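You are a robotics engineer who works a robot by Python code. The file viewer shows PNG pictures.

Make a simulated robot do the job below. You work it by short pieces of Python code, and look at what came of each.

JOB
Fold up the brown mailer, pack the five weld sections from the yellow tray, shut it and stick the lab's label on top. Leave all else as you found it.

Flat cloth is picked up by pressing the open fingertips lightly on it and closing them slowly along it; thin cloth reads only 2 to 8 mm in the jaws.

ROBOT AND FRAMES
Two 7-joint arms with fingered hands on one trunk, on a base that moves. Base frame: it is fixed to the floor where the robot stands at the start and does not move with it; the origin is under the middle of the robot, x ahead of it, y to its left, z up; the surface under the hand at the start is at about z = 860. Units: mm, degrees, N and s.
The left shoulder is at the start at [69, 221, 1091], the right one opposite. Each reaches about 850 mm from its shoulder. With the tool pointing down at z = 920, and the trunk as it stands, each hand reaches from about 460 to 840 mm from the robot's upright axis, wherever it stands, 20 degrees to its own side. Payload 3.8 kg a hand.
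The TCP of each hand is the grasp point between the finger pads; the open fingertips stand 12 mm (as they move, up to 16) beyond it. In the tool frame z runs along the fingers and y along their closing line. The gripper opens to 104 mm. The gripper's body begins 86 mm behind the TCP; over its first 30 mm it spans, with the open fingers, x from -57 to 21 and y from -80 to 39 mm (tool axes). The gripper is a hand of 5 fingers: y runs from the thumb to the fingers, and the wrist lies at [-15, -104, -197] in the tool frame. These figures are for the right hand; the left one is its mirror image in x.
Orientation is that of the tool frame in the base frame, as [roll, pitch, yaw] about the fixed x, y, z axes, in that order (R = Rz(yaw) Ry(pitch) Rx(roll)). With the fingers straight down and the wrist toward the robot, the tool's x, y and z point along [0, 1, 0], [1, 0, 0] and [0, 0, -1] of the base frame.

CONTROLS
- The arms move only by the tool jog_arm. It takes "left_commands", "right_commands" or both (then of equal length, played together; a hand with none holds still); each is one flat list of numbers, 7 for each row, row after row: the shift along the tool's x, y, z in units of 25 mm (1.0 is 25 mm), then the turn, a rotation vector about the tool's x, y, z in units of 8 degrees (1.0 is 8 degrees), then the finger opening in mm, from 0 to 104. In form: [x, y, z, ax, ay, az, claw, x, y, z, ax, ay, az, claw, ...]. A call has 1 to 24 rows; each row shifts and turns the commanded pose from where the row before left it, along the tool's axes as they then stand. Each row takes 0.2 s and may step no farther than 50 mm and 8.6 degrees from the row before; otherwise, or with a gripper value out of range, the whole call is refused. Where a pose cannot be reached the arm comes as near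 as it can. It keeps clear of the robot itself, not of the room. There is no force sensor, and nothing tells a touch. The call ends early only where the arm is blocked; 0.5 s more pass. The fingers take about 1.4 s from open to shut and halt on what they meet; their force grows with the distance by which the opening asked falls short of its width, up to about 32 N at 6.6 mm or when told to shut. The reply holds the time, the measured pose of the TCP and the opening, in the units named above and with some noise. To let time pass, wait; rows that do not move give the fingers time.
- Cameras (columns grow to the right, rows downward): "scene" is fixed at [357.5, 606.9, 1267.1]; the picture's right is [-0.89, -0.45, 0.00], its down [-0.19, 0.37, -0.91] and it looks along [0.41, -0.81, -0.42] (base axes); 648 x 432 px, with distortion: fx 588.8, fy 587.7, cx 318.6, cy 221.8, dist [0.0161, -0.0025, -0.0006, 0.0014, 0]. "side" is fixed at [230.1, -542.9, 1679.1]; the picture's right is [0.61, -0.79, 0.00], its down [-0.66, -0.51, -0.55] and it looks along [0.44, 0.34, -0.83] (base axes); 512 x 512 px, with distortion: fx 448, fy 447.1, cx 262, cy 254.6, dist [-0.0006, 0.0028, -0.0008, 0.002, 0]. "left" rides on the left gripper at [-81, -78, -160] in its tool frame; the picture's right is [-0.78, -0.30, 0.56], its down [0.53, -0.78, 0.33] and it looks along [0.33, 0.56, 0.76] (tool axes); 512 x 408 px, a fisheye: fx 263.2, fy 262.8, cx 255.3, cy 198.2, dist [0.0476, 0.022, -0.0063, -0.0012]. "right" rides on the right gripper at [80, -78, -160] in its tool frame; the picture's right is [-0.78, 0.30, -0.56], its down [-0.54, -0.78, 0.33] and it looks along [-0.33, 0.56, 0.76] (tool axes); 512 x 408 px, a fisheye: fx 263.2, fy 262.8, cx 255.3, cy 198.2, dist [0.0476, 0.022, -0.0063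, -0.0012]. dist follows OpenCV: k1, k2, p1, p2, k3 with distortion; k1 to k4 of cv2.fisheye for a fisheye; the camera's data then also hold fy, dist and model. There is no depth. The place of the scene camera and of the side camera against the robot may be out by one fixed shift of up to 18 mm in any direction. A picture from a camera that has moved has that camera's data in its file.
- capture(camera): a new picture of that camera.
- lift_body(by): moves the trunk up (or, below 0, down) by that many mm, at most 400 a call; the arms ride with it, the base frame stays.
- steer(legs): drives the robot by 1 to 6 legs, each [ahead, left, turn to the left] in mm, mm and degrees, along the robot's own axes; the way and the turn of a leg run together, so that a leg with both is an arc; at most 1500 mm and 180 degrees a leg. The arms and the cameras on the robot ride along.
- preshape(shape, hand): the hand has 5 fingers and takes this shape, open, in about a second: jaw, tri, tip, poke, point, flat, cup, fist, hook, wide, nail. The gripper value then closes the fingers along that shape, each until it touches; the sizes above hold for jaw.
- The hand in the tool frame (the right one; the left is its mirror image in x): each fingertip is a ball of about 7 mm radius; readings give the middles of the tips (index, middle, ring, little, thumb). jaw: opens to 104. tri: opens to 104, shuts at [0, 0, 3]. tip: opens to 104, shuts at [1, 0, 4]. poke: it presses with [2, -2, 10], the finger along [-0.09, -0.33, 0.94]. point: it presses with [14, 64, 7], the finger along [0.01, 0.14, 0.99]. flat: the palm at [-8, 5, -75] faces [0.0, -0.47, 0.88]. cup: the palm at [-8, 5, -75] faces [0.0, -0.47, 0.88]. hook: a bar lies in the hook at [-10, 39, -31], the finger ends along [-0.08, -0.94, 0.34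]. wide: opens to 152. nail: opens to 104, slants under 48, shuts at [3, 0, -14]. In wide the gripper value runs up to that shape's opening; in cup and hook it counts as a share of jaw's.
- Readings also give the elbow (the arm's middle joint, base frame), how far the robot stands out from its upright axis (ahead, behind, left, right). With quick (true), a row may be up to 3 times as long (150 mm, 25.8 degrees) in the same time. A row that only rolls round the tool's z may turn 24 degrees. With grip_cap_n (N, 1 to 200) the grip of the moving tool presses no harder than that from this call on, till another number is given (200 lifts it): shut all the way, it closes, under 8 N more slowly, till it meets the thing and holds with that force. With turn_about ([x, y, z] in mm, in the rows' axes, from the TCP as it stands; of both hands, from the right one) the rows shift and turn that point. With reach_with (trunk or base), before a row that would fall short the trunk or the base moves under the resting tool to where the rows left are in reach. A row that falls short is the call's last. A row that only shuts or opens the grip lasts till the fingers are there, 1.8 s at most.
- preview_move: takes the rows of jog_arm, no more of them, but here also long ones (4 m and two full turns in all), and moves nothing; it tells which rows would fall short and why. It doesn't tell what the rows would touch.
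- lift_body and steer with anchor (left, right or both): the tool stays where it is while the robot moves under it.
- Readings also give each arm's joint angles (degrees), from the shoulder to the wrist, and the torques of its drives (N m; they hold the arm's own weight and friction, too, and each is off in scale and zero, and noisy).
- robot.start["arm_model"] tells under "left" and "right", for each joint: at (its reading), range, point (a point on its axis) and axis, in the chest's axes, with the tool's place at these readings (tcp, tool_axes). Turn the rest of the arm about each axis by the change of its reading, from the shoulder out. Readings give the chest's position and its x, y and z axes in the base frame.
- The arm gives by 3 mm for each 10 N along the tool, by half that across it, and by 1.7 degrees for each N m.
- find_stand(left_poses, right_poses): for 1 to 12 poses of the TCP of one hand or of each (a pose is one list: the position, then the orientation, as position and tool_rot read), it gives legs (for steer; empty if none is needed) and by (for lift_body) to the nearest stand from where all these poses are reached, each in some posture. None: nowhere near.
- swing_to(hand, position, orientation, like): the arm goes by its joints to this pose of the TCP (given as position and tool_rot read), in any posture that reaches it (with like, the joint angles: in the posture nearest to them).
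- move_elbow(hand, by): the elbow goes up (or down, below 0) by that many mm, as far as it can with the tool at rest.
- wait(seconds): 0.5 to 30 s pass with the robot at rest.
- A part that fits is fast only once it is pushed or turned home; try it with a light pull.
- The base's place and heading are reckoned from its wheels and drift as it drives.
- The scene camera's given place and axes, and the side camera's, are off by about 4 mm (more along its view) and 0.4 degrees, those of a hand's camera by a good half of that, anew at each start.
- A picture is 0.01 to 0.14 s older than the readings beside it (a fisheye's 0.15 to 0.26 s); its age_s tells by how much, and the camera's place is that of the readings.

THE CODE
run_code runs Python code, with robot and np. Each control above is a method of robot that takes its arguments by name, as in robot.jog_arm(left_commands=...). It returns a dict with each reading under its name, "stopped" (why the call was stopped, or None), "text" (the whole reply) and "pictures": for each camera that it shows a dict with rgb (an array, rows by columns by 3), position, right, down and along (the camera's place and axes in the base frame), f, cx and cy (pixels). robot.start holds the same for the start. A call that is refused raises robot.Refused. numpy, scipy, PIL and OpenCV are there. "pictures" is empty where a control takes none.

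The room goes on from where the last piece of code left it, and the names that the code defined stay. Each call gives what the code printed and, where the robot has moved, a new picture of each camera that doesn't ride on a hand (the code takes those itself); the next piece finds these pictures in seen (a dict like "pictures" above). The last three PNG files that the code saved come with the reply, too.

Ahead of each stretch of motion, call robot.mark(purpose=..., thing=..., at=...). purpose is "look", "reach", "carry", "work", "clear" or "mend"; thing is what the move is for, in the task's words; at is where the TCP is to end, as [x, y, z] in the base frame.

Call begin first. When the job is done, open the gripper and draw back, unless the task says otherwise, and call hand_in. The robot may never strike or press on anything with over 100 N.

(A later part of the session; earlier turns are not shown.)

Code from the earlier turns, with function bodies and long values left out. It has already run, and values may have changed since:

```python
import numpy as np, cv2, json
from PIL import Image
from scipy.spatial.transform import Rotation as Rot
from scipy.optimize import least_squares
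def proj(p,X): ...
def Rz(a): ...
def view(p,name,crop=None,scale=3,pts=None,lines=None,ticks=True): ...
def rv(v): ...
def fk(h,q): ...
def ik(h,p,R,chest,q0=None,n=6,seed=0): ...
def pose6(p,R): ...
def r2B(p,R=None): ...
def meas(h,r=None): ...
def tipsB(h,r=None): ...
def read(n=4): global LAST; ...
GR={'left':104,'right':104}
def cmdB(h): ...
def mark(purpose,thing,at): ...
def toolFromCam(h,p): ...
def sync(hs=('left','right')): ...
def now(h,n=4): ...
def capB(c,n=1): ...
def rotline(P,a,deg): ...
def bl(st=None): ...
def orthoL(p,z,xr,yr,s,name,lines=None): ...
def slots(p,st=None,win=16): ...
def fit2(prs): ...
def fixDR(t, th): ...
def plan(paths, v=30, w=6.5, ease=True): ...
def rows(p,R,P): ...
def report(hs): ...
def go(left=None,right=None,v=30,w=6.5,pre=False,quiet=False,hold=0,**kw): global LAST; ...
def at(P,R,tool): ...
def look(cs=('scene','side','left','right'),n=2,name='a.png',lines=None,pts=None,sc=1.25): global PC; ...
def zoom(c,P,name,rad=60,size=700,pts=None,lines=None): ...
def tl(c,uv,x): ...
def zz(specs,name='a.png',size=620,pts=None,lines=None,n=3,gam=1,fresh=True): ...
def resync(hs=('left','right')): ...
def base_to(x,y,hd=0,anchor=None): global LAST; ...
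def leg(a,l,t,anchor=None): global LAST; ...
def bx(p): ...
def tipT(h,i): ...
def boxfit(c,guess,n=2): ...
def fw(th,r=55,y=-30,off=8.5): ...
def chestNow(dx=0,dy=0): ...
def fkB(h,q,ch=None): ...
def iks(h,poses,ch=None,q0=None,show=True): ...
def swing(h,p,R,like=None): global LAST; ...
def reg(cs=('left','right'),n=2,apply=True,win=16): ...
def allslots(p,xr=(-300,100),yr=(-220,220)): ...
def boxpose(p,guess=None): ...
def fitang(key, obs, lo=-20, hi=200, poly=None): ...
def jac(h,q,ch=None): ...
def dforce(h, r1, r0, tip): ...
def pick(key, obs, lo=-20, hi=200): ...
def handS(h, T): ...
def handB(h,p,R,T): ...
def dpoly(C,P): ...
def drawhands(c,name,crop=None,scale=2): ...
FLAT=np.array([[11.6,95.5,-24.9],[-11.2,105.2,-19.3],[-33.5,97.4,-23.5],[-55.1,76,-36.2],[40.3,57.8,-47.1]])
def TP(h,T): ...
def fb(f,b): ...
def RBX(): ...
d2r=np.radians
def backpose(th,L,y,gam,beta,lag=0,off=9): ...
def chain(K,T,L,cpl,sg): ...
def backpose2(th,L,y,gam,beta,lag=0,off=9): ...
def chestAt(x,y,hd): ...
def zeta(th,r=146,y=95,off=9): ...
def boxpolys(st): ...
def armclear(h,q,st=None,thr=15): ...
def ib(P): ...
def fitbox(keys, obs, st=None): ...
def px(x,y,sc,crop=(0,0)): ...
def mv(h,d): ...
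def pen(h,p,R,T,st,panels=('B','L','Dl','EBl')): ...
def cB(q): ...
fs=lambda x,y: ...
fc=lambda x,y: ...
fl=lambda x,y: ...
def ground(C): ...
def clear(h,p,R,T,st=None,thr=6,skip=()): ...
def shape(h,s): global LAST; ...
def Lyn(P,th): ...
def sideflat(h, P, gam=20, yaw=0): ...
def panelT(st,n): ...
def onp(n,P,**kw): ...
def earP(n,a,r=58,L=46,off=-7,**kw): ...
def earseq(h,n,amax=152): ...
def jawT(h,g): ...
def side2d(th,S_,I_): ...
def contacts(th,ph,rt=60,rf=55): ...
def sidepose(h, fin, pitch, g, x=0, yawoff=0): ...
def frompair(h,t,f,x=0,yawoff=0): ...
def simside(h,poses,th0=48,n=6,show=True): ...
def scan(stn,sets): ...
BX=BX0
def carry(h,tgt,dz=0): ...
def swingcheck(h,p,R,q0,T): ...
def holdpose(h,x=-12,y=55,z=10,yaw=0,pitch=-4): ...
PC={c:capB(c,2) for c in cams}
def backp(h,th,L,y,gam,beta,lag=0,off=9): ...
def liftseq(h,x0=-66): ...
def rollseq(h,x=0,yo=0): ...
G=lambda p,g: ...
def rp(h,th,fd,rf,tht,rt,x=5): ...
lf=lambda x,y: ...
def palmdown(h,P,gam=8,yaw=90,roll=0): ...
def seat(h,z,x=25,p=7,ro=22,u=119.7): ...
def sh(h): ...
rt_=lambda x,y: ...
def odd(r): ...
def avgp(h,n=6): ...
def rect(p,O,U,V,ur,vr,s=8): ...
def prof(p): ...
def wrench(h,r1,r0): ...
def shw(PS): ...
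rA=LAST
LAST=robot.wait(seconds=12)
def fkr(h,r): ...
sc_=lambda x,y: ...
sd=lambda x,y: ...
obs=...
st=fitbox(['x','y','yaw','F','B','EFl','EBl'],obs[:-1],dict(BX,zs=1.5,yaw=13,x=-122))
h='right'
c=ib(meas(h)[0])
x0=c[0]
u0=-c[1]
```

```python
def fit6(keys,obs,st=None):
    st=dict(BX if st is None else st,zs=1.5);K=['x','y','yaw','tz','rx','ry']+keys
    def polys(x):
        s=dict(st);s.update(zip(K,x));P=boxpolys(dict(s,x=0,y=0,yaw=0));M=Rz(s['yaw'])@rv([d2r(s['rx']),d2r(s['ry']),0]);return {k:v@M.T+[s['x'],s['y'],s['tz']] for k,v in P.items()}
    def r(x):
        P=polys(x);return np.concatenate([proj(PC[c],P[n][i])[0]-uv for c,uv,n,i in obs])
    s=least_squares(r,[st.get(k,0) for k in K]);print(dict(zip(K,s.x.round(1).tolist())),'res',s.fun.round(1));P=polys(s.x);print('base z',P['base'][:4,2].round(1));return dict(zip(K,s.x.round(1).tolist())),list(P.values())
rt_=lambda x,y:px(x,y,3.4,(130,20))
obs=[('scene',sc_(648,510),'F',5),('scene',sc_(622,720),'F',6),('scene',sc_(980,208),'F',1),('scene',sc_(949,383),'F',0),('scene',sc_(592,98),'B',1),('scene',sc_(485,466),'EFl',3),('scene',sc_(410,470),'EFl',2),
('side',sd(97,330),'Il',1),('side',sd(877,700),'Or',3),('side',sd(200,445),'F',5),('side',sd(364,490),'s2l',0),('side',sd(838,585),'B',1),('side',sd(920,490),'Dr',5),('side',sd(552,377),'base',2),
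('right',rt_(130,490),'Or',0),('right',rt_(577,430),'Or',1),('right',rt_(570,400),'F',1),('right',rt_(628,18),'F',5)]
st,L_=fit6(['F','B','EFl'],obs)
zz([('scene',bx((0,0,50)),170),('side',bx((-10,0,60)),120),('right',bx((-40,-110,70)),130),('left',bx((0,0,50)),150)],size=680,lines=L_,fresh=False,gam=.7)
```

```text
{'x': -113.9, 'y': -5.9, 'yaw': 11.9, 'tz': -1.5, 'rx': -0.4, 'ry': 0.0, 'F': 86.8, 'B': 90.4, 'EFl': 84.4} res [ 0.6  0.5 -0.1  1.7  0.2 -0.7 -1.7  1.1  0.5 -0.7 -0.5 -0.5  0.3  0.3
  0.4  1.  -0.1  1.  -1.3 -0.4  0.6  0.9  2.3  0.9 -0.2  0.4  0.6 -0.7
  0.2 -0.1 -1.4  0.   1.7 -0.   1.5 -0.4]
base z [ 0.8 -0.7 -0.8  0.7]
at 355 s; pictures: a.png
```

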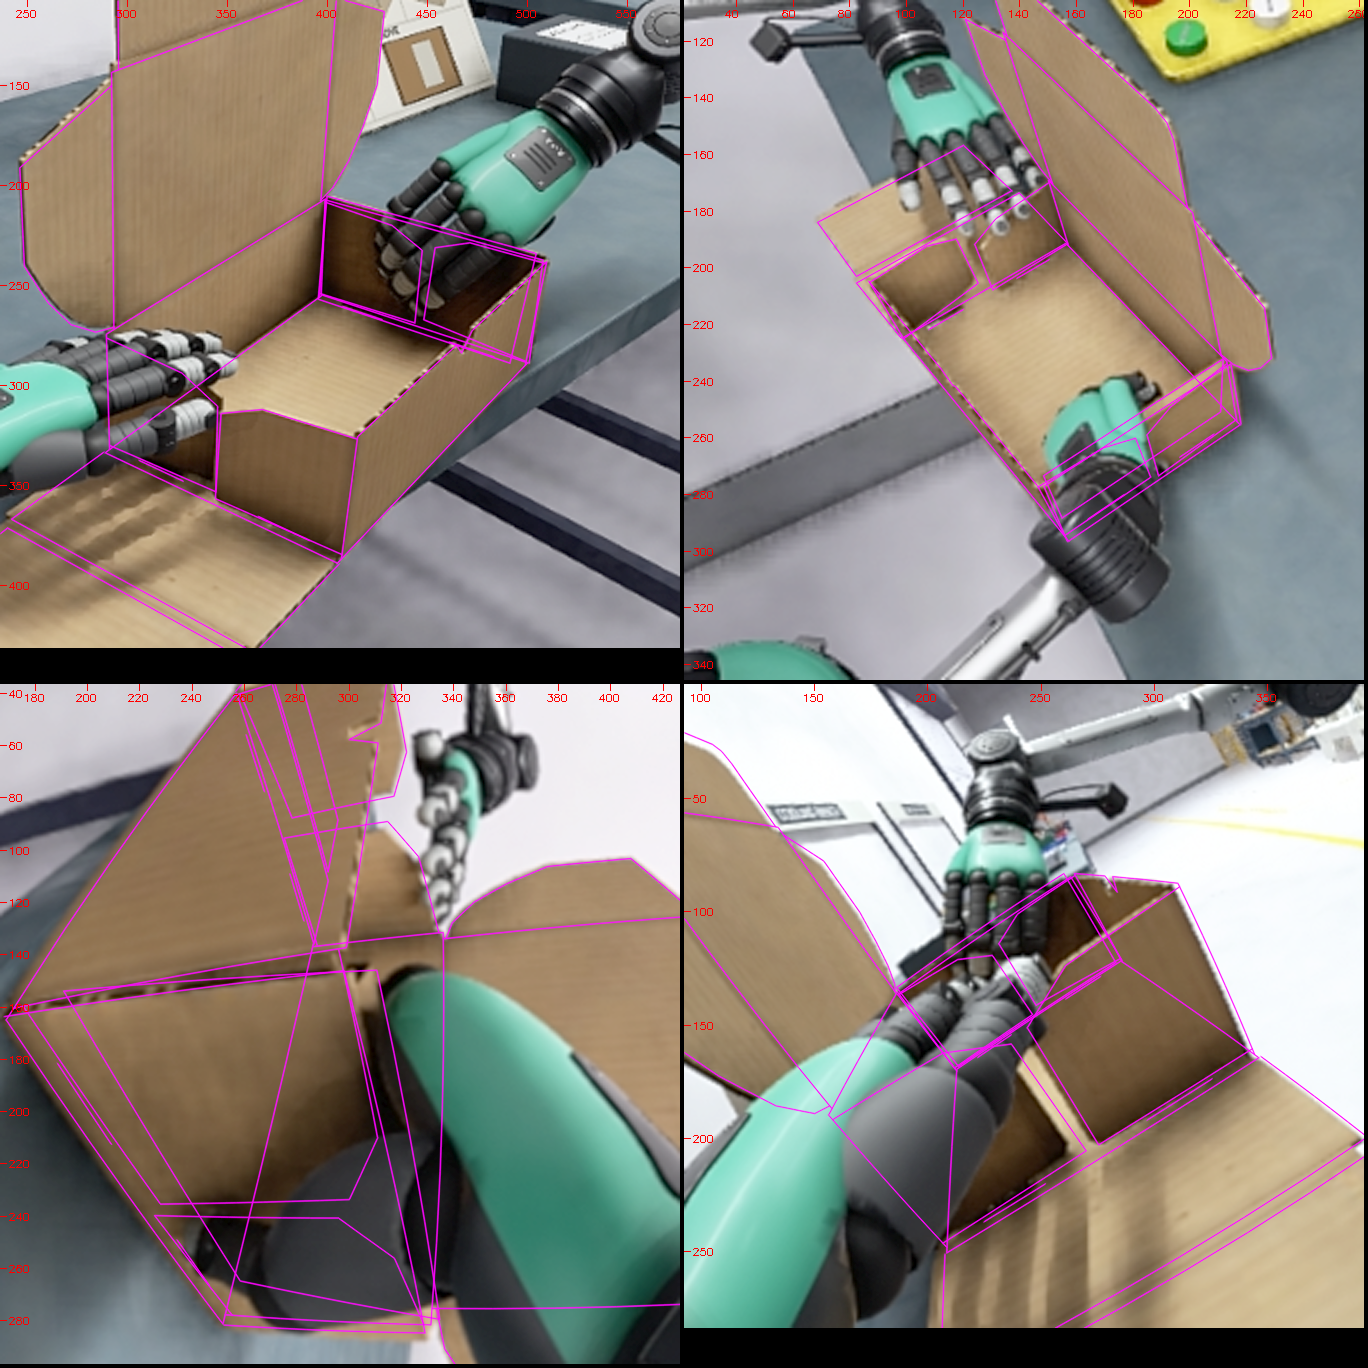

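```python
BX.update(x=-113.9,y=-5.9,yaw=11.9,F=87,B=90,EFl=84,EBl=92)
h='left';print(ib(tipsB(h)).round())
c=ib(tipsB(h))[1]
W=[palmdown(h,(c[0]-3,c[1]+2,98),8,100,4),palmdown(h,(-30,102,98),8,92,-3),palmdown(h,(-30,102,78),8,92,-4),palmdown(h,(-19,102,70),8,92,-4)]
o=iks(h,W,show=False);print([round(e) for e,q in o],[clear(h,p,R,TP(h,FLAT),BX,3) for p,R in W])
mark('work',"mailer's front wall, by pressing its left ear down",W[-1][0])
go(left=[(*w,104) for w in W],v=16,hold=1,quiet=True);print(ib(tipsB(h)).round())
h='right';c=ib(meas(h)[0]);print(c);x0=c[0]+1;u0=-c[1];rA=LAST
PS=[(capB('scene',4),capB('right',4))]
mark('work',"mailer's right side wall, top pressed down",seat(h,24,x=x0,ro=37,u=u0)[0])
go(right=[(*seat(h,14,x=x0,ro=37,u=u0),0)],v=5,quiet=True,grip_cap_n=22)
go(right=[(*seat(h,1,x=x0+1,ro=37,u=u0),0)],v=4,hold=2,quiet=True,grip_cap_n=10);sh(h);print(wrench(h,LAST,rA),avgp(h));PS.append((capB('scene',4),capB('right',4)))
LAST=robot.wait(seconds=5);sh(h);print(wrench(h,LAST,rA),avgp(h),odd(LAST));PS.append((capB('scene',4),capB('right',4)))
def shw(PS):
    for p in PS: prof(p[0])
    uv=proj(PS[-1][0],bx((76,-116,40)))[0].round()
    Image.fromarray(np.concatenate([view(G(p[0],.45),None,(uv[0]-12,uv[1]-35,uv[0]+38,uv[1]+45),9) for p in PS],1)).save('a.png')
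    Image.fromarray(np.concatenate([view(G(p[1],.7),None,(286,126,326,176),12) for p in PS],1)).save('b.png')
shw(PS)
```

```text
[[  4. 112.  82.]
 [ 25.  98.  82.]
 [ 48. 104.  78.]
 [ 74. 125.  75.]
 [-16. 161.  86.]]
[0, 0, 0, 0] ['little2/Dl:-5 little3/Dl:-4 little1/Dl:1', '', 'index3/EFl:-7 middle2/EFl:-5 middle3/EFl:-4 index2/EFl:1', 'middle2/EFl:-6 index3/EFl:-6 middle3/EFl:-5 index2/EFl:-0 ring3/EBl:0']
[[-39. 116.  77.]
 [-16. 104.  77.]
 [  6. 113.  78.]
 [ 29. 137.  79.]
 [-65. 163.  73.]]
[   1.6597899  -123.37024228   26.9       ]
tcp [   3.3 -122.7   23.9] err [-0.4  0.7 22.9] g 10.9 tips [[0.0, -109.0, 19.0], [13.0, -108.0, 28.0], [24.0, -109.0, 42.0], [7.0, -128.0, 23.0]]
(array([ -4.2,  -4.7, -45.4]), array([-50., -34.,   8.])) [   2.6 -122.4   24.4]
tcp [   3.2 -122.6   23.7] err [-0.4  0.8 22.7] g 10.9 tips [[0.0, -108.0, 19.0], [13.0, -108.0, 28.0], [24.0, -109.0, 41.0], [7.0, -128.0, 23.0]]
(array([ -3. ,  -4.6, -44.5]), array([-48., -36.,   7.])) [   2.6 -122.2   24.1] []
70 [6, 5, 4, 4, 11, 22, 29, 31, 32, 34, 37, 41, 46, 52]
54 [11, 11, 9, 7, 5, 2, 0, 6, 28, 53, 62, 62, 62, 62]
  top [119, 116, 118, 135, 138, 89, 34, 18, 20, 24, 24, 24, 24, 24]
70 [6, 6, 6, 4, 2, 0, 6, 22, 42, 51, 50, 49, 50, 50]
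54 [10, 10, 10, 9, 7, 4, 1, 4, 21, 46, 60, 62, 63, 63]
  top [119, 117, 114, 116, 127, 138, 139, 118, 70, 28, 16, 19, 23, 24]
70 [6, 6, 6, 5, 3, 1, 3, 13, 32, 49, 51, 49, 49, 50]
54 [10, 11, 11, 10, 8, 5, 2, 3, 17, 41, 58, 62, 62, 62]
  top [119, 118, 115, 115, 124, 134, 139, 131, 95, 46, 20, 17, 22, 24]
at 366 s; pictures: scene, side, a.png, b.png
```

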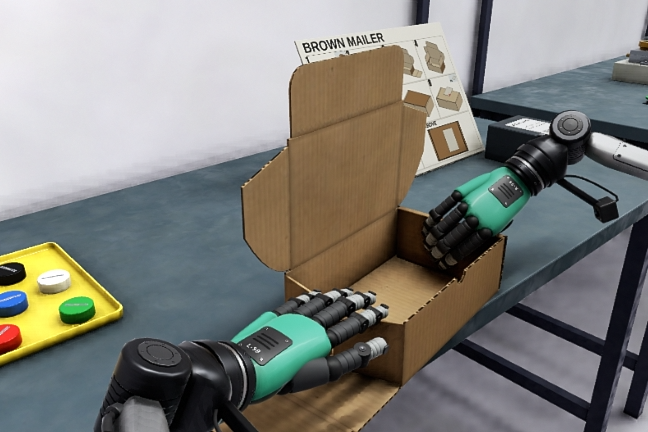

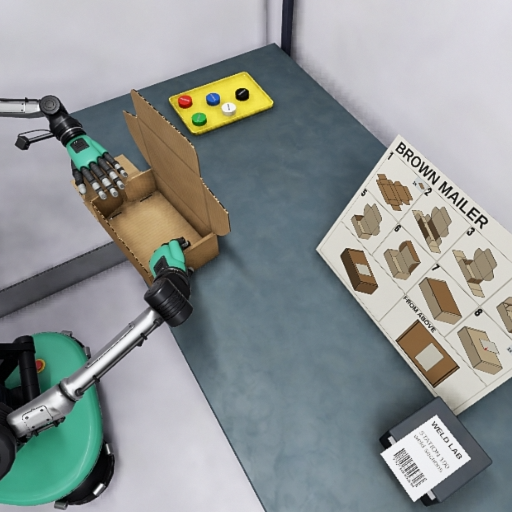

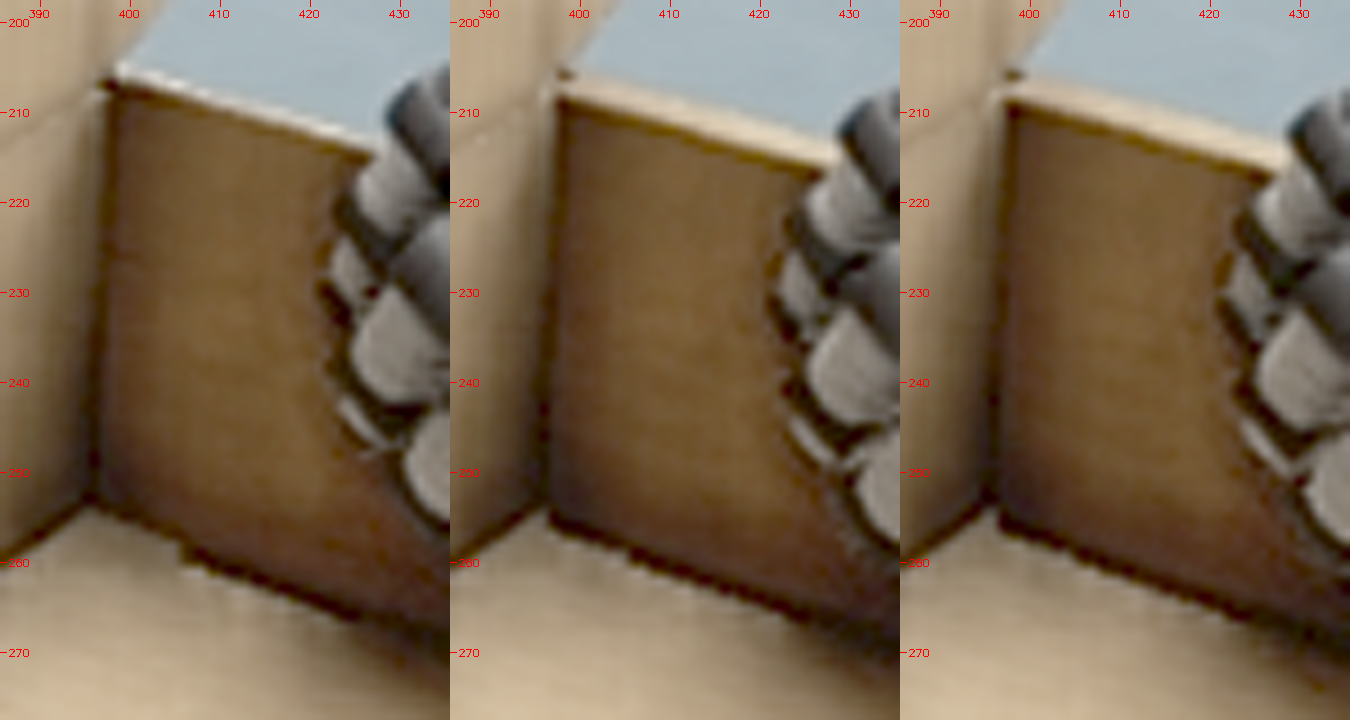

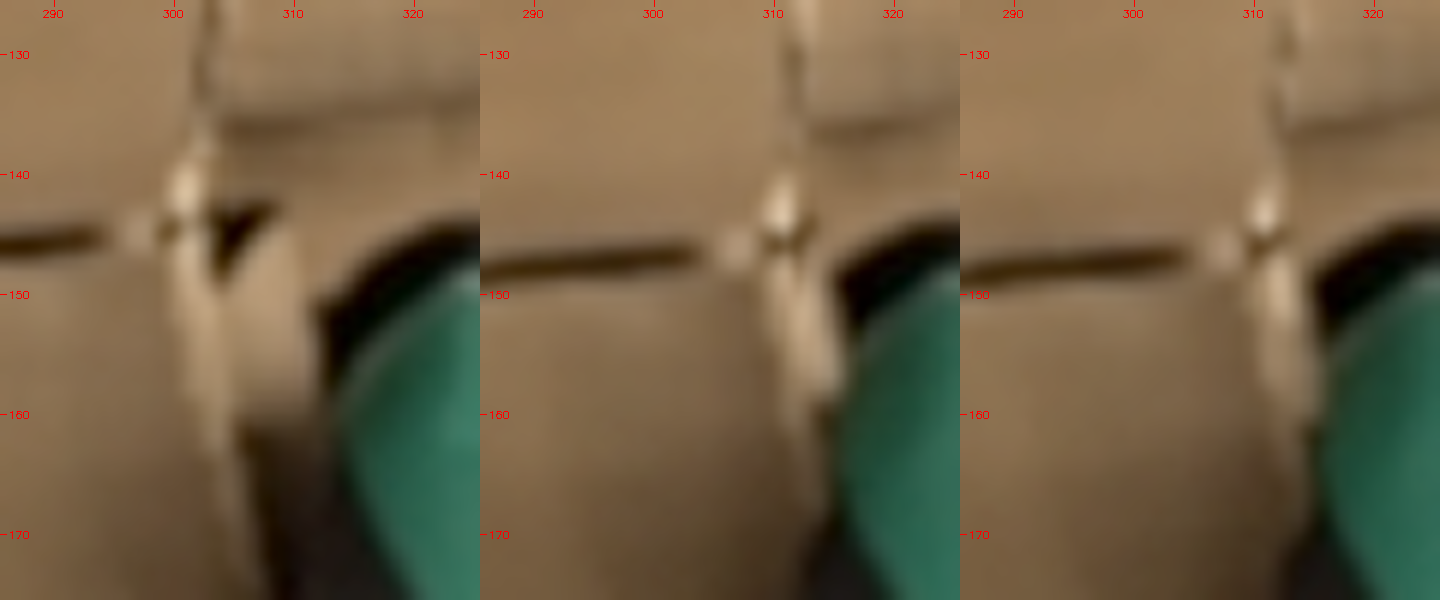

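```python
h='right'
mark('clear',"mailer's right side wall",seat(h,45,x=x0,ro=30,u=u0)[0])
go(right=[(*seat(h,16,x=x0,ro=37,u=u0),32),(*seat(h,30,x=x0,ro=35,u=u0),34),(*seat(h,44,x=x0,ro=30,u=u0),36)],v=8,hold=3,quiet=True,grip_cap_n=200);sh(h)
PS=PS[-1:]+[(capB('scene',4),capB('right',4))];shw(PS)
view(G(PS[-1][1],.7),'b.png',(130,20,420,320),3)
```

```text
tcp [ 1.000e-01 -1.242e+02  4.200e+01] err [-2.6 -0.8 -2. ] g 35.6 tips [[-4.0, -99.0, 38.0], [11.0, -98.0, 47.0], [24.0, -99.0, 58.0], [3.0, -150.0, 36.0]]
70 [6, 6, 6, 5, 3, 1, 3, 13, 32, 49, 51, 49, 49, 50]
54 [10, 11, 11, 10, 8, 5, 2, 3, 17, 41, 58, 62, 62, 62]
  top [119, 118, 115, 115, 124, 134, 139, 131, 95, 46, 20, 17, 22, 24]
70 [7, 6, 6, 5, 3, 1, 3, 13, 33, 48, 51, 50, 52, 53]
54 [13, 13, 13, 12, 9, 5, 2, 9, 34, 58, 64, 63, 64, 64]
  top [120, 118, 116, 118, 126, 133, 131, 108, 61, 25, 16, 18, 21, 22]
at 369 s; pictures: scene, side, a.png, b.png
```

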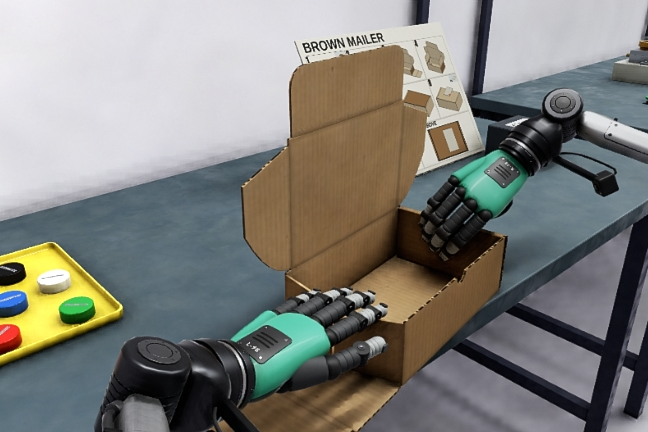

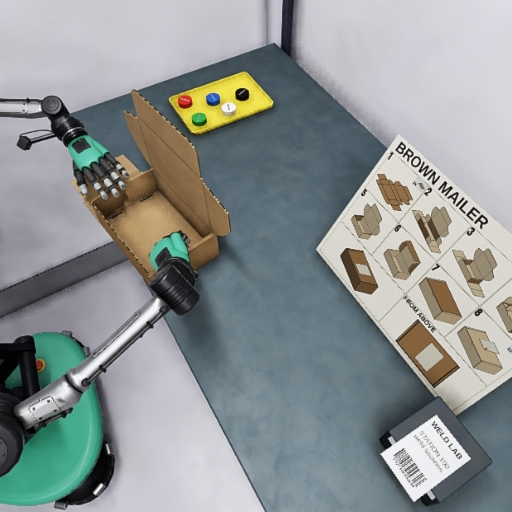

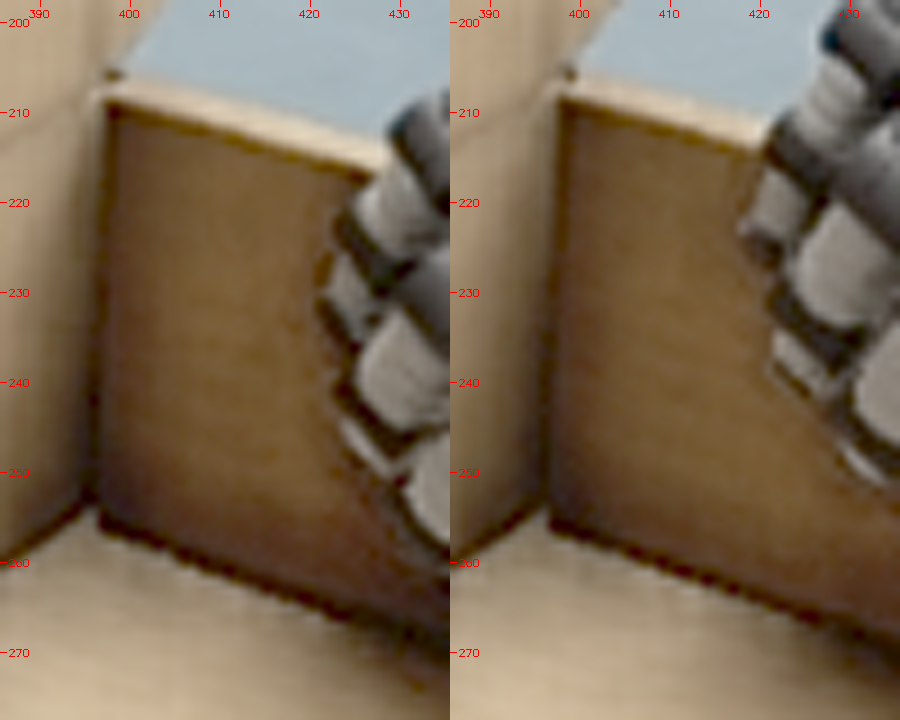

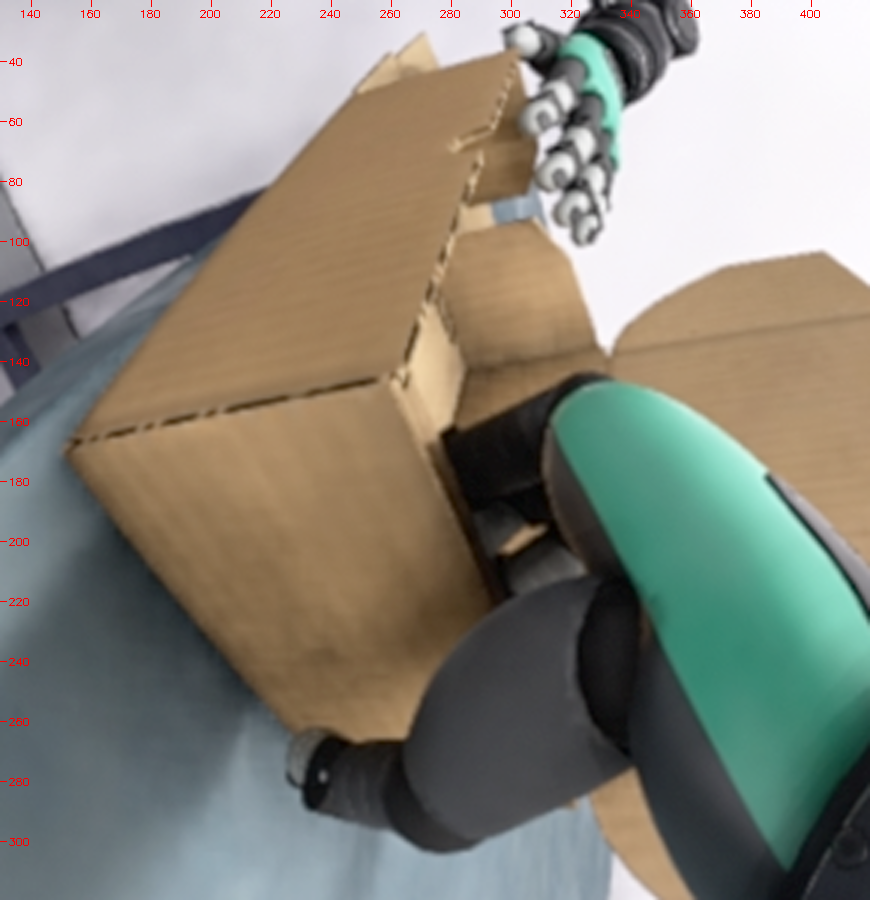

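```python
BX.update(Or=90,Sr=90,Ir=90,F=89.5,B=89,EFr=90,EBr=90,EFl=84,EBl=85)
def interp(a,b,f): return a[0]+(b[0]-a[0])*f,a[1]@rv(Rot.from_matrix(a[1].T@b[1]).as_rotvec()*f)
def chk(h,W,T=None,st=None,thr=6,n=3,q0=None,start=True,skip=()):
    W=([(*cmdB(h),GR[h])] if start else [])+list(W);q=np.array(LAST[h+'_joint angles'] if q0 is None else q0,float);ch=chestNow()
    for i in range(len(W)-1):
        s=set();em=0
        for f in np.linspace(0,1,n+1)[1:]:
            p,R=interp(W[i],W[i+1],f);g=W[i][2]+(W[i+1][2]-W[i][2])*f;S_=st[i] if isinstance(st,list) else st
            e,q=ik(h,p,R,ch,q,n=1);em=max(em,e);t=clear(h,p,R,jawT(h,g) if T is None else T,S_,thr,skip)+' '+armclear(h,q,S_)
            if t.strip(): s.add('%.1f:%s'%(f,t.strip()[:90]))
        print(i,'e%.0f'%em,q.round().astype(int).tolist(),sorted(s))
    return q
h='right'
WR=[(*seat(h,105,x=-15,ro=10,u=112,p=3),70),(*holdpose(h,-15,32,104,10,-2),104),(*holdpose(h,-15,30,30),104),(*holdpose(h,-15,30,10),104)]
chk(h,WR)
h='left';T=TP(h,FLAT)
WL=[(*palmdown(h,(-22,112,98),8,90),104),(*palmdown(h,(-50,172,85),8,78),104),(*palmdown(h,(-110,188,18),5,52),104),(*palmdown(h,(-108,188,-17),5,52),104)]
q=chk(h,WL,T)
def liftseq(h,x0=-66,y0=44,g0=8):
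    s=1 if h=='left' else -1;o=[]
    for th,x,yw,gam,r,off in((0,x0,y0,g0,63,-17),(14,x0+2,y0+1,g0+2,63,-7),(35,x0+10,y0+10,16,63,-7),(60,x0+18,max(66,y0+16),21,63,-7),(78,x0+22,76,24,63,-7),(91,x0+24,80,25,63,-7)):
        o.append(palmdown(h,onp('O'+h[0],(x,s*(123+r),off),**{'O'+h[0]:th}),gam,yw))
    return o
LS=[(*x,104) for x in liftseq(h,-68,52,5)]
q=chk(h,WL[-1:]+LS,T,[dict(BX,Ol=t,EFl=90,EBl=90) for t in(0,14,35,60,78,91)],n=1,q0=q,start=False)
rs=rollseq(h,5);o=iks(h,rs,q0=q)
Image.new('RGB',(4,4)).save('a.png')
```

```text
0 e0 [69, 21, -39, 62, 85, -94, -81] []
1 e0 [45, 15, -33, 110, 30, -97, 17] []
2 e0 [39, 14, -38, 106, 19, -92, 27] []
3 e0 [37, 15, -39, 105, 18, -90, 27] ['1.0:middle3/base:0 index3/base:1 middle3/table:3 index3/table:4 ring3/base:4']
0 e0 [32, 63, -37, 96, 128, -53, -77] ['0.3:index3/EFl:-5 middle2/EFl:1 middle3/EFl:1 index2/EFl:4', '0.7:index3/EFl:5']
1 e0 [4, 85, -26, 112, 156, -31, -97] []
2 e0 [-48, 56, 5, 130, 140, -3, -104] []
3 e0 [-41, 51, -1, 123, 138, -6, -107] []
0 e0 [-31, 56, -6, 119, 140, -6, -103] ['1.0:little1/Il:6']
1 e0 [-35, 65, -3, 124, 144, -1, -99] ['1.0:middle3/Ol:-0 middle2/Ol:1 middle2/Il:2 middle3/Il:2 index3/Ol:5 ring3/Il:5 ring2/Il:5']
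2 e0 [-57, 86, 25, 125, 120, -6, -59] ['1.0:index3/Ol:-1 middle3/Ol:0 middle2/Il:5 middle2/Ol:5 middle3/Il:5']
3 e0 [-52, 90, 29, 124, 110, -17, -44] ['1.0:index3/Ol:-0 middle3/Ol:-0']
4 e0 [-55, 99, 36, 118, 125, -24, -56] ['1.0:middle3/Ol:-0 index3/Ol:4']
5 e0 [-58, 104, 40, 115, 131, -27, -61] ['1.0:middle3/Ol:0 middle3/EFl:3']
   72.8 [-64  96  49 102 162 -45 -98] elb [-541.  528.  320.]
   73.5 [-64 100  55 106 162 -39 -90] elb [-521.  521.  329.]
   83.2 [-64 106  55 109 162 -30 -86] elb [-493.  508.  340.]
   86.0 [-64 112  54 109 162 -25 -84] elb [-469.  494.  349.]
   34.0 [-64 123  52 101 162 -28 -81] elb [-429.  462.  363.]
   0.0 [-62 135  48  93 158 -33 -73] elb [-393.  418.  385.]
   0.0 [-60 142  45  90 146 -35 -58] elb [-378.  388.  401.]
   0.0 [-60 145  46  89 138 -39 -49] elb [-370.  374.  401.]
   0.0 [-63 145  50  88 130 -43 -43] elb [-366.  372.  391.]
   0.0 [-64 145  50  87 128 -44 -42] elb [-366.  372.  390.]
at 369 s; pictures: none, as the robot has not moved
```

```python
WL=[(*palmdown('left',(-22,112,98),8,90),104),(*palmdown('left',(-50,172,85),8,75),104),(*palmdown('left',(-105,188,18),8,46),104),(*palmdown('left',(-103,188,-17),8,46),104)]
WR2=WR[:3]+[(*holdpose('right',-15,30,-7),104)]
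mark('reach',"mailer's left side wall; right hand holds the floor",WL[-1][0])
ok=go(left=WL,right=WR2,v=32,w=7.5,hold=1)
print(ib(tipsB('left')).round(),ib(tipsB('right')).round())
look(lines=bl(dict(BX,zs=1.5)),n=2)
```

```text
left pos [-324.9  195.1  -81.2] err [3.4 1.2 3.5] [-0.2 -0.4  0. ] grip 0.0 q [-40  58  -6 128 129   8 -92] elb [-696.  499.  191.]
   tips [[-271.5, 145.5, -13.3], [-250.1, 157.5, -11.4], [-246.1, 181.5, -12.7], [-254.2, 213.9, -12.9], [-326.3, 147.3, -12.6]]
right pos [-182.   -40.3   14. ] err [ 0.  -0.6 12.9] [ 0.8 -4.2 -0.6] grip 97.4 q [ 45  26 -52 108  24 -81  40] elb [-486. -315.  122.]
   tips [[-126.6, -22.1, 11.2], [-123.6, -39.7, 9.4], [-116.9, -56.1, 14.4], [-118.1, -70.2, 33.1], [-239.4, -51.7, 11.7]]
[[-123.  181.  -13.]
 [-100.  188.  -11.]
 [ -91.  211.  -13.]
 [ -92.  244.  -13.]
 [-176.  194.  -13.]] [[ -16.  -13.   11.]
 [ -16.  -31.    9.]
 [ -13.  -48.   14.]
 [ -17.  -62.   33.]
 [-132.  -19.   12.]]
at 375 s; pictures: scene, side, a.png
```

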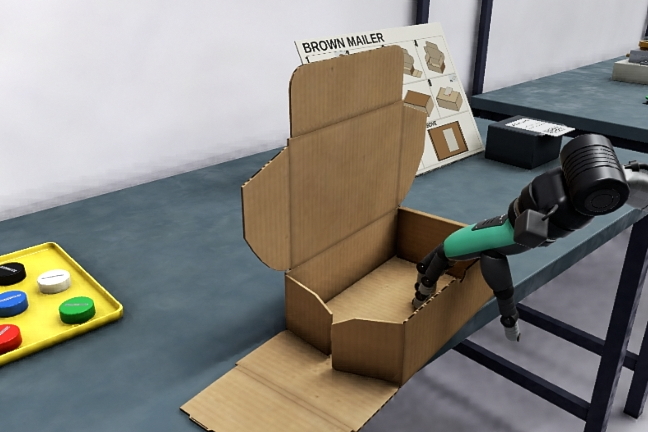

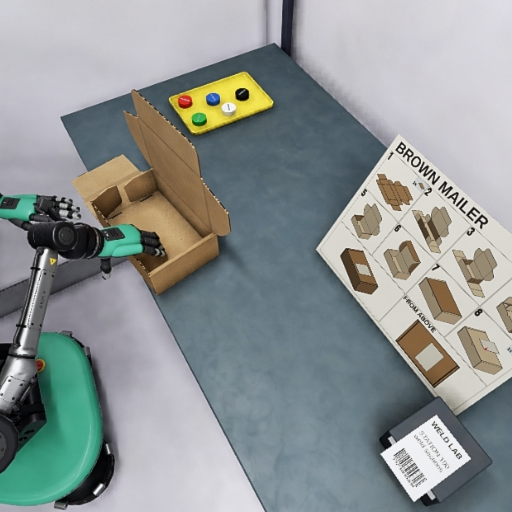

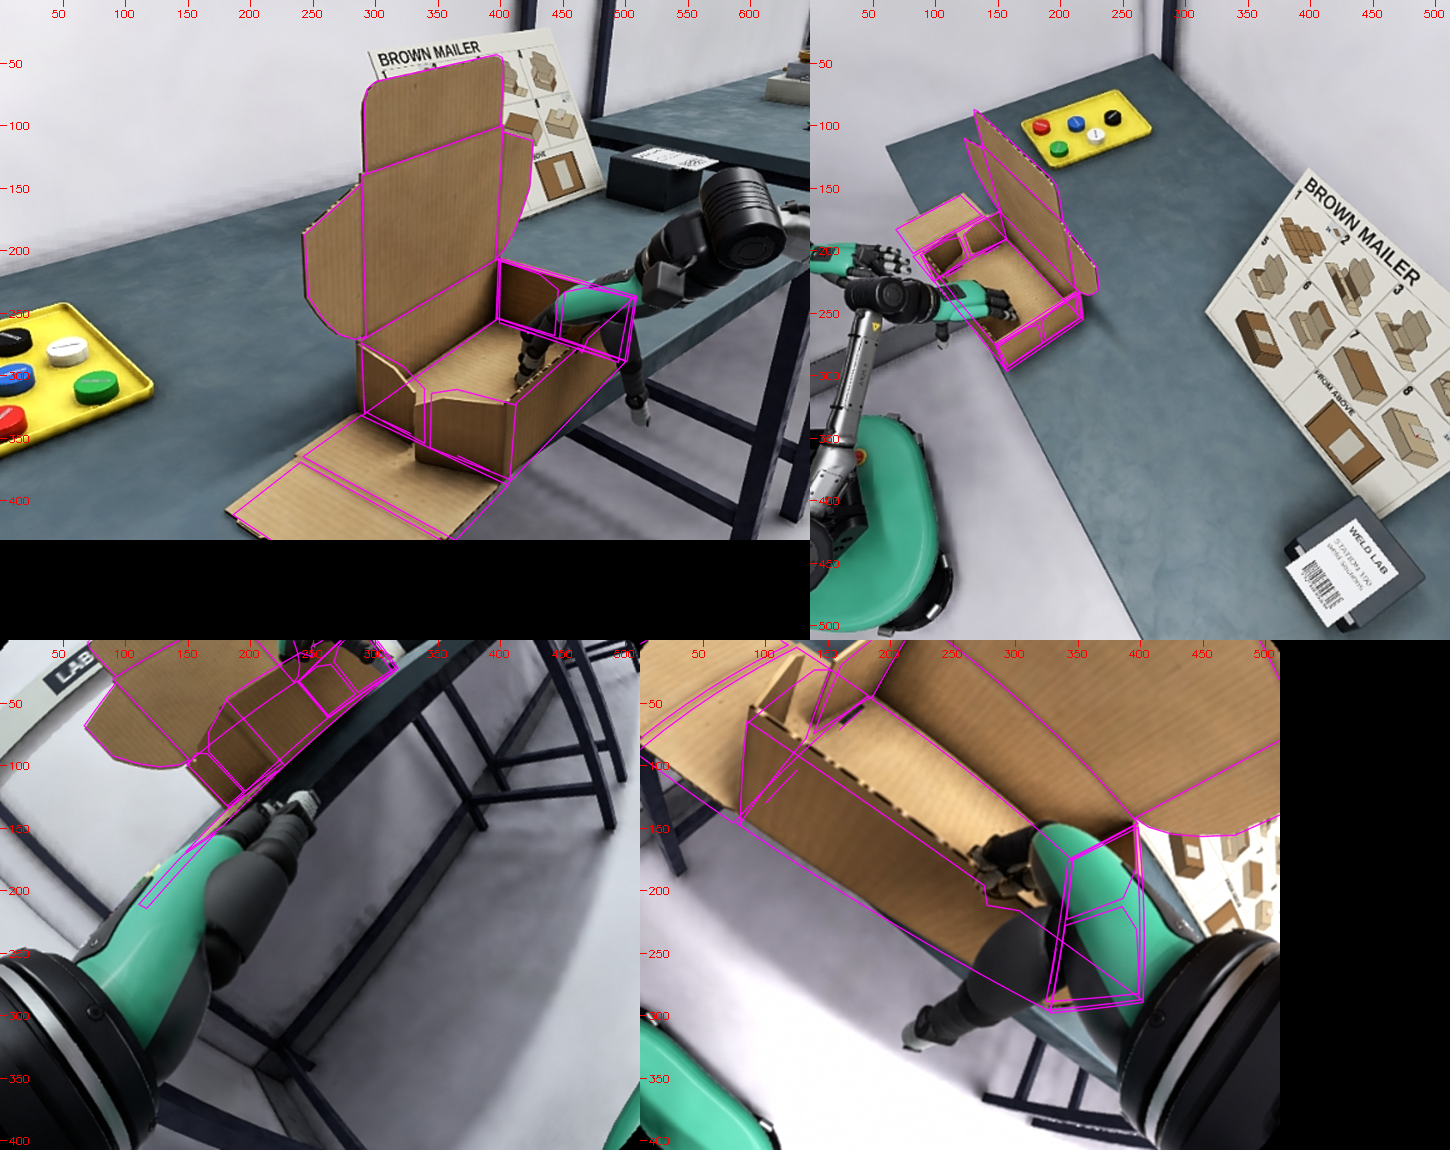

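```python
for c_ in('scene','side','left','right'): PC[c_]=capB(c_,4)
view(G(PC['scene'],.8),'a.png',(230,180,550,430),3.5)
view(G(PC['side'],.8),'b.png',(50,120,240,320),5.2)
view(G(PC['right'],.8),'c.png',(0,0,300,230),3.6)
h='left';p,R=cmdB(h)
for q0 in([-40,58,-6,128,129,8,-92],[-45,35,8,128,100,-10,-70],[-50,12,19,129,87,-29,-73]):
    e,q=ik(h,p,R,chestNow(),q0,n=1);print(round(e),q.round(),fkB(h,q)[2][3].round())
```

```text
0 [-40.  58.  -7. 128. 129.   9. -92.] [-697.  500.  191.]
0 [-41.  28.   5. 128.  69. -21. -51.] [-780.  399.  123.]
0 [-39.  12.  11. 128.  70. -34. -62.] [-798.  326.   97.]
at 377 s; pictures: a.png, b.png, c.png
```

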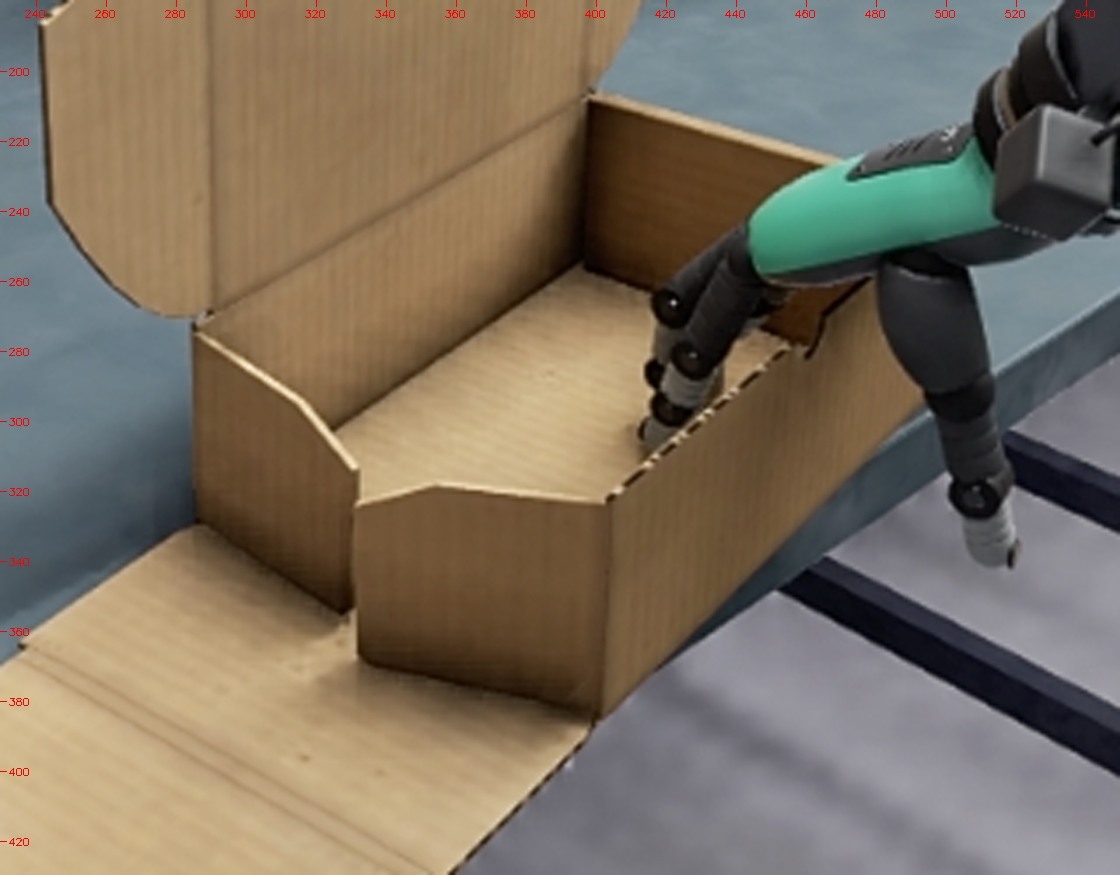

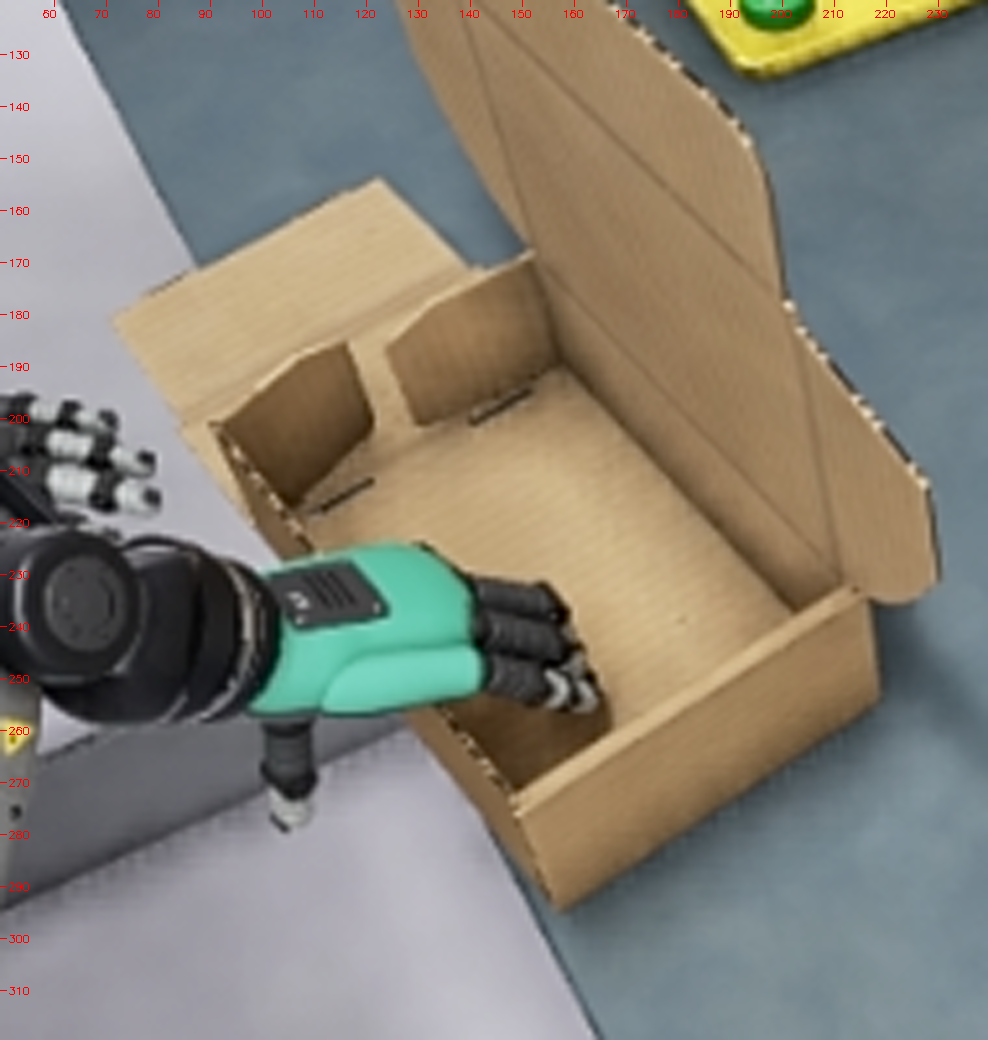

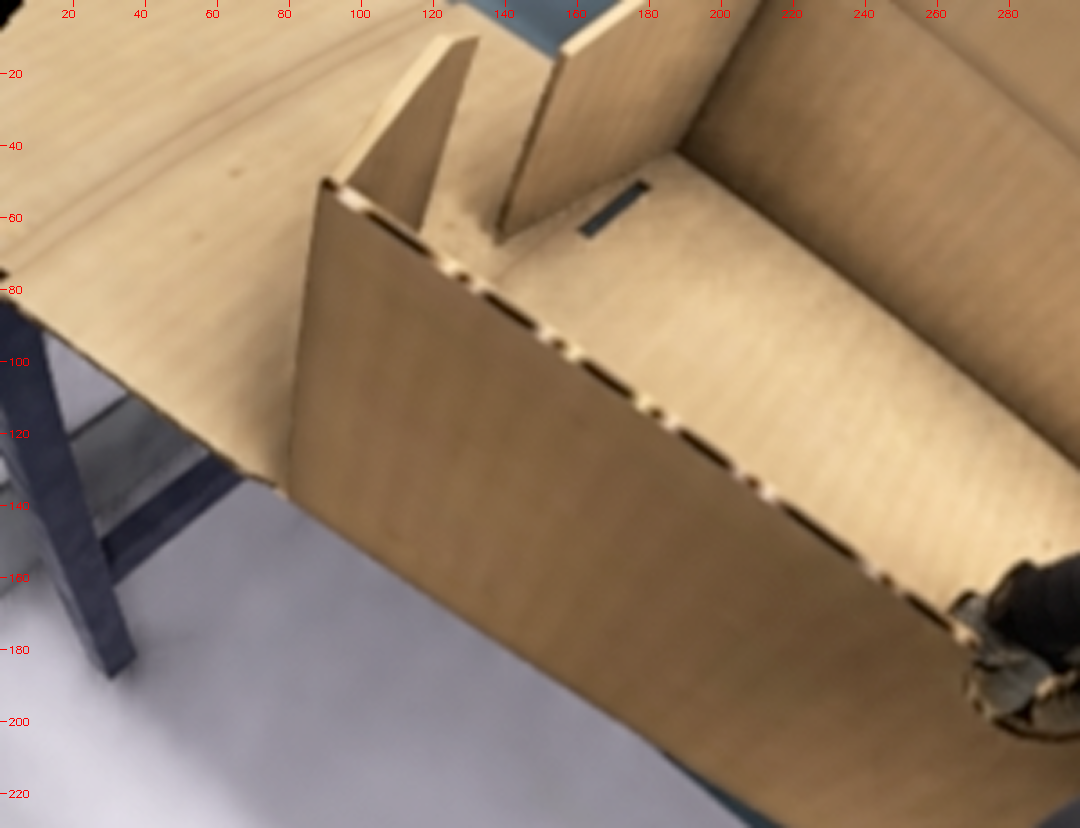

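```python
rt_=lambda x,y:px(x,y,3.6,(0,0))
obs=[('scene',sc_(608,502),'F',5),('scene',sc_(599,718),'F',6),('scene',sc_(590,95),'B',1),('scene',sc_(437,485),'EFl',3),('scene',sc_(359,503),'EFl',2),('scene',sc_(359,660),'EFl',1),('scene',sc_(197,330),'B',2),('scene',sc_(357,470),'EBl',2),('scene',sc_(345,614),'EBl',1),('scene',sc_(22,645),'Ol',2),
('side',sd(111,321),'Il',1),('side',sd(378,178),'Il',2),('side',sd(879,695),'Or',3),('side',sd(560,910),'Or',0),('side',sd(218,427),'F',5),('side',sd(372,481),'s2l',0),('side',sd(470,421),'s1l',0),('side',sd(530,391),'s1l',1),
('right',rt_(330,185),'F',5),('right',rt_(288,492),'F',6),('right',rt_(473,40),'EFl',2),('right',rt_(586,235),'s1l',0),('right',rt_(645,184),'s1l',1),('right',rt_(498,240),'EBl',1)]
st=fitbox(['x','y','yaw','F','B','EFl','EBl'],obs,dict(BX,zs=1.5))
BX.update({k:st[k] for k in('x','y','yaw','F','B','EFl','EBl')})
P=boxpolys(dict(BX,x=0,y=0,yaw=0,zs=1.5));print(P['EFl'].round(1),P['EBl'].round(1));print(ib(tipsB('left')).round(),ib(tipsB('right')).round())
Image.new('RGB',(4,4)).save('a.png')
```

```text
{'x': -109.6, 'y': -2.6, 'yaw': 11.1, 'F': 91.3, 'B': 90.7, 'EFl': 70.8, 'EBl': 81.7} res [-0.8 -2.4 -0.8 -0.4 -0.9 -0.7 -2.9 -1.8 -2.4 -0.7 -1.6 -1.  -0.9 -2.6
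 -0.5 -0.8  2.3  1.3  0.3 -1.2 -0.  -0.8  0.4  0.1  0.3  0.7 -0.1 -0.
 -0.5 -1.4  0.7 -0.1  0.7  0.8  0.9 -0.1 -1.2  1.2  0.6  3.4  0.7 -1.4
 -2.4  1.9 -1.1  1.4 -2.7  1.7]
[[-78.4 119.    4.5]
 [ -7.1 143.8   3.4]
 [ -5.9 143.8  60.1]
 [-27.8 136.1  72.9]
 [-76.8 119.   78. ]] [[ 78.5 119.    4.5]
 [  3.8 129.9   4.1]
 [  3.1 129.9  60.8]
 [ 26.2 126.5  73.4]
 [ 77.6 119.   78. ]]
[[-130.  176.  -13.]
 [-107.  184.  -11.]
 [ -98.  207.  -13.]
 [-100.  240.  -13.]
 [-184.  189.  -13.]] [[ -20.  -16.   11.]
 [ -21.  -34.    9.]
 [ -17.  -51.   14.]
 [ -21.  -65.   33.]
 [-137.  -23.   12.]]
at 377 s; pictures: none, as the robot has not moved
```

```python
h='left';T=TP(h,FLAT)
W=[(*palmdown(h,(-108,186,22),10,50),104),(*palmdown(h,(-10,178,36),18,66),104),(*palmdown(h,(10,158,35),20,68),104),(*palmdown(h,(12,123,35),20,68),104)]
W2=[(*palmdown(h,(8,160,36),20,68),104),(*palmdown(h,(-104,188,20),10,48),104),(*palmdown(h,(-102,188,-17),8,46),104)]
chk(h,W+W2,T)
mark('mend',"mailer's left ears",W[-1][0])
go(left=W[:3],v=32,quiet=True);go(left=W[3:],v=14,quiet=True);print(ib(tipsB(h)).round(),np.round(LAST['left_joint angles']))
mark('reach',"mailer's left side wall",W2[-1][0])
go(left=W2,v=32);print(ib(tipsB(h)).round())
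zz([('scene',bx((0,100,40)),110),('right',bx((-20,120,40)),100)],size=700,lines=bl(dict(BX,zs=1.5,EFl=90,EBl=90)),n=2,gam=.8)
```

```text
0 e0 [-53, 71, 10, 133, 137, 8, -89] []
1 e2 [-63, 100, 35, 111, 162, -15, -92] []
2 e2 [-64, 107, 37, 107, 162, -15, -88] []
3 e7 [-64, 114, 36, 108, 162, -10, -83] ['0.3:index3/EFl:-2', '0.7:index3/EFl:-8 middle3/EBl:-3 index2/EFl:3 middle2/EFl:4 middle3/EFl:4', '1.0:middle3/EBl:-9 index2/EFl:-8 index3/EFl:-7 middle2/EFl:-1 middle2/EBl:1 middle3/EFl:2 ring']
4 e5 [-64, 107, 37, 107, 162, -16, -88] ['0.3:index3/EFl:-7 middle3/EBl:-2 middle3/EFl:4 middle2/EFl:4 index2/EFl:4', '0.7:index3/EFl:-0']
5 e2 [-64, 84, 15, 134, 117, 21, -61] []
6 e14 [-64, 122, 0, 128, 116, 54, -35] []
[[-10. 127.  40.]
 [ 15. 125.  39.]
 [ 31. 143.  40.]
 [ 43. 174.  45.]
 [-54. 157.  50.]] [ 24.  66. -35. 108.  94. -35. -39.]
left pos [-317.7  200.9  -80.4] err [2.5 0.4 4.3] [-0.6 -1.2  0.4] grip 0.0 q [ 12  84 -68 127 106  32 -52] elb [-579.  531.  262.]
   tips [[-266.7, 151.3, -10.8], [-244.1, 163.3, -9.3], [-238.5, 187.8, -1.9], [-247.7, 219.7, -11.3], [-320.3, 153.5, -11.5]]
[[-125.  181.  -11.]
 [-100.  189.   -9.]
 [ -90.  212.   -2.]
 [ -93.  245.  -11.]
 [-177.  194.  -11.]]
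at 385 s; pictures: scene, side, a.png
```

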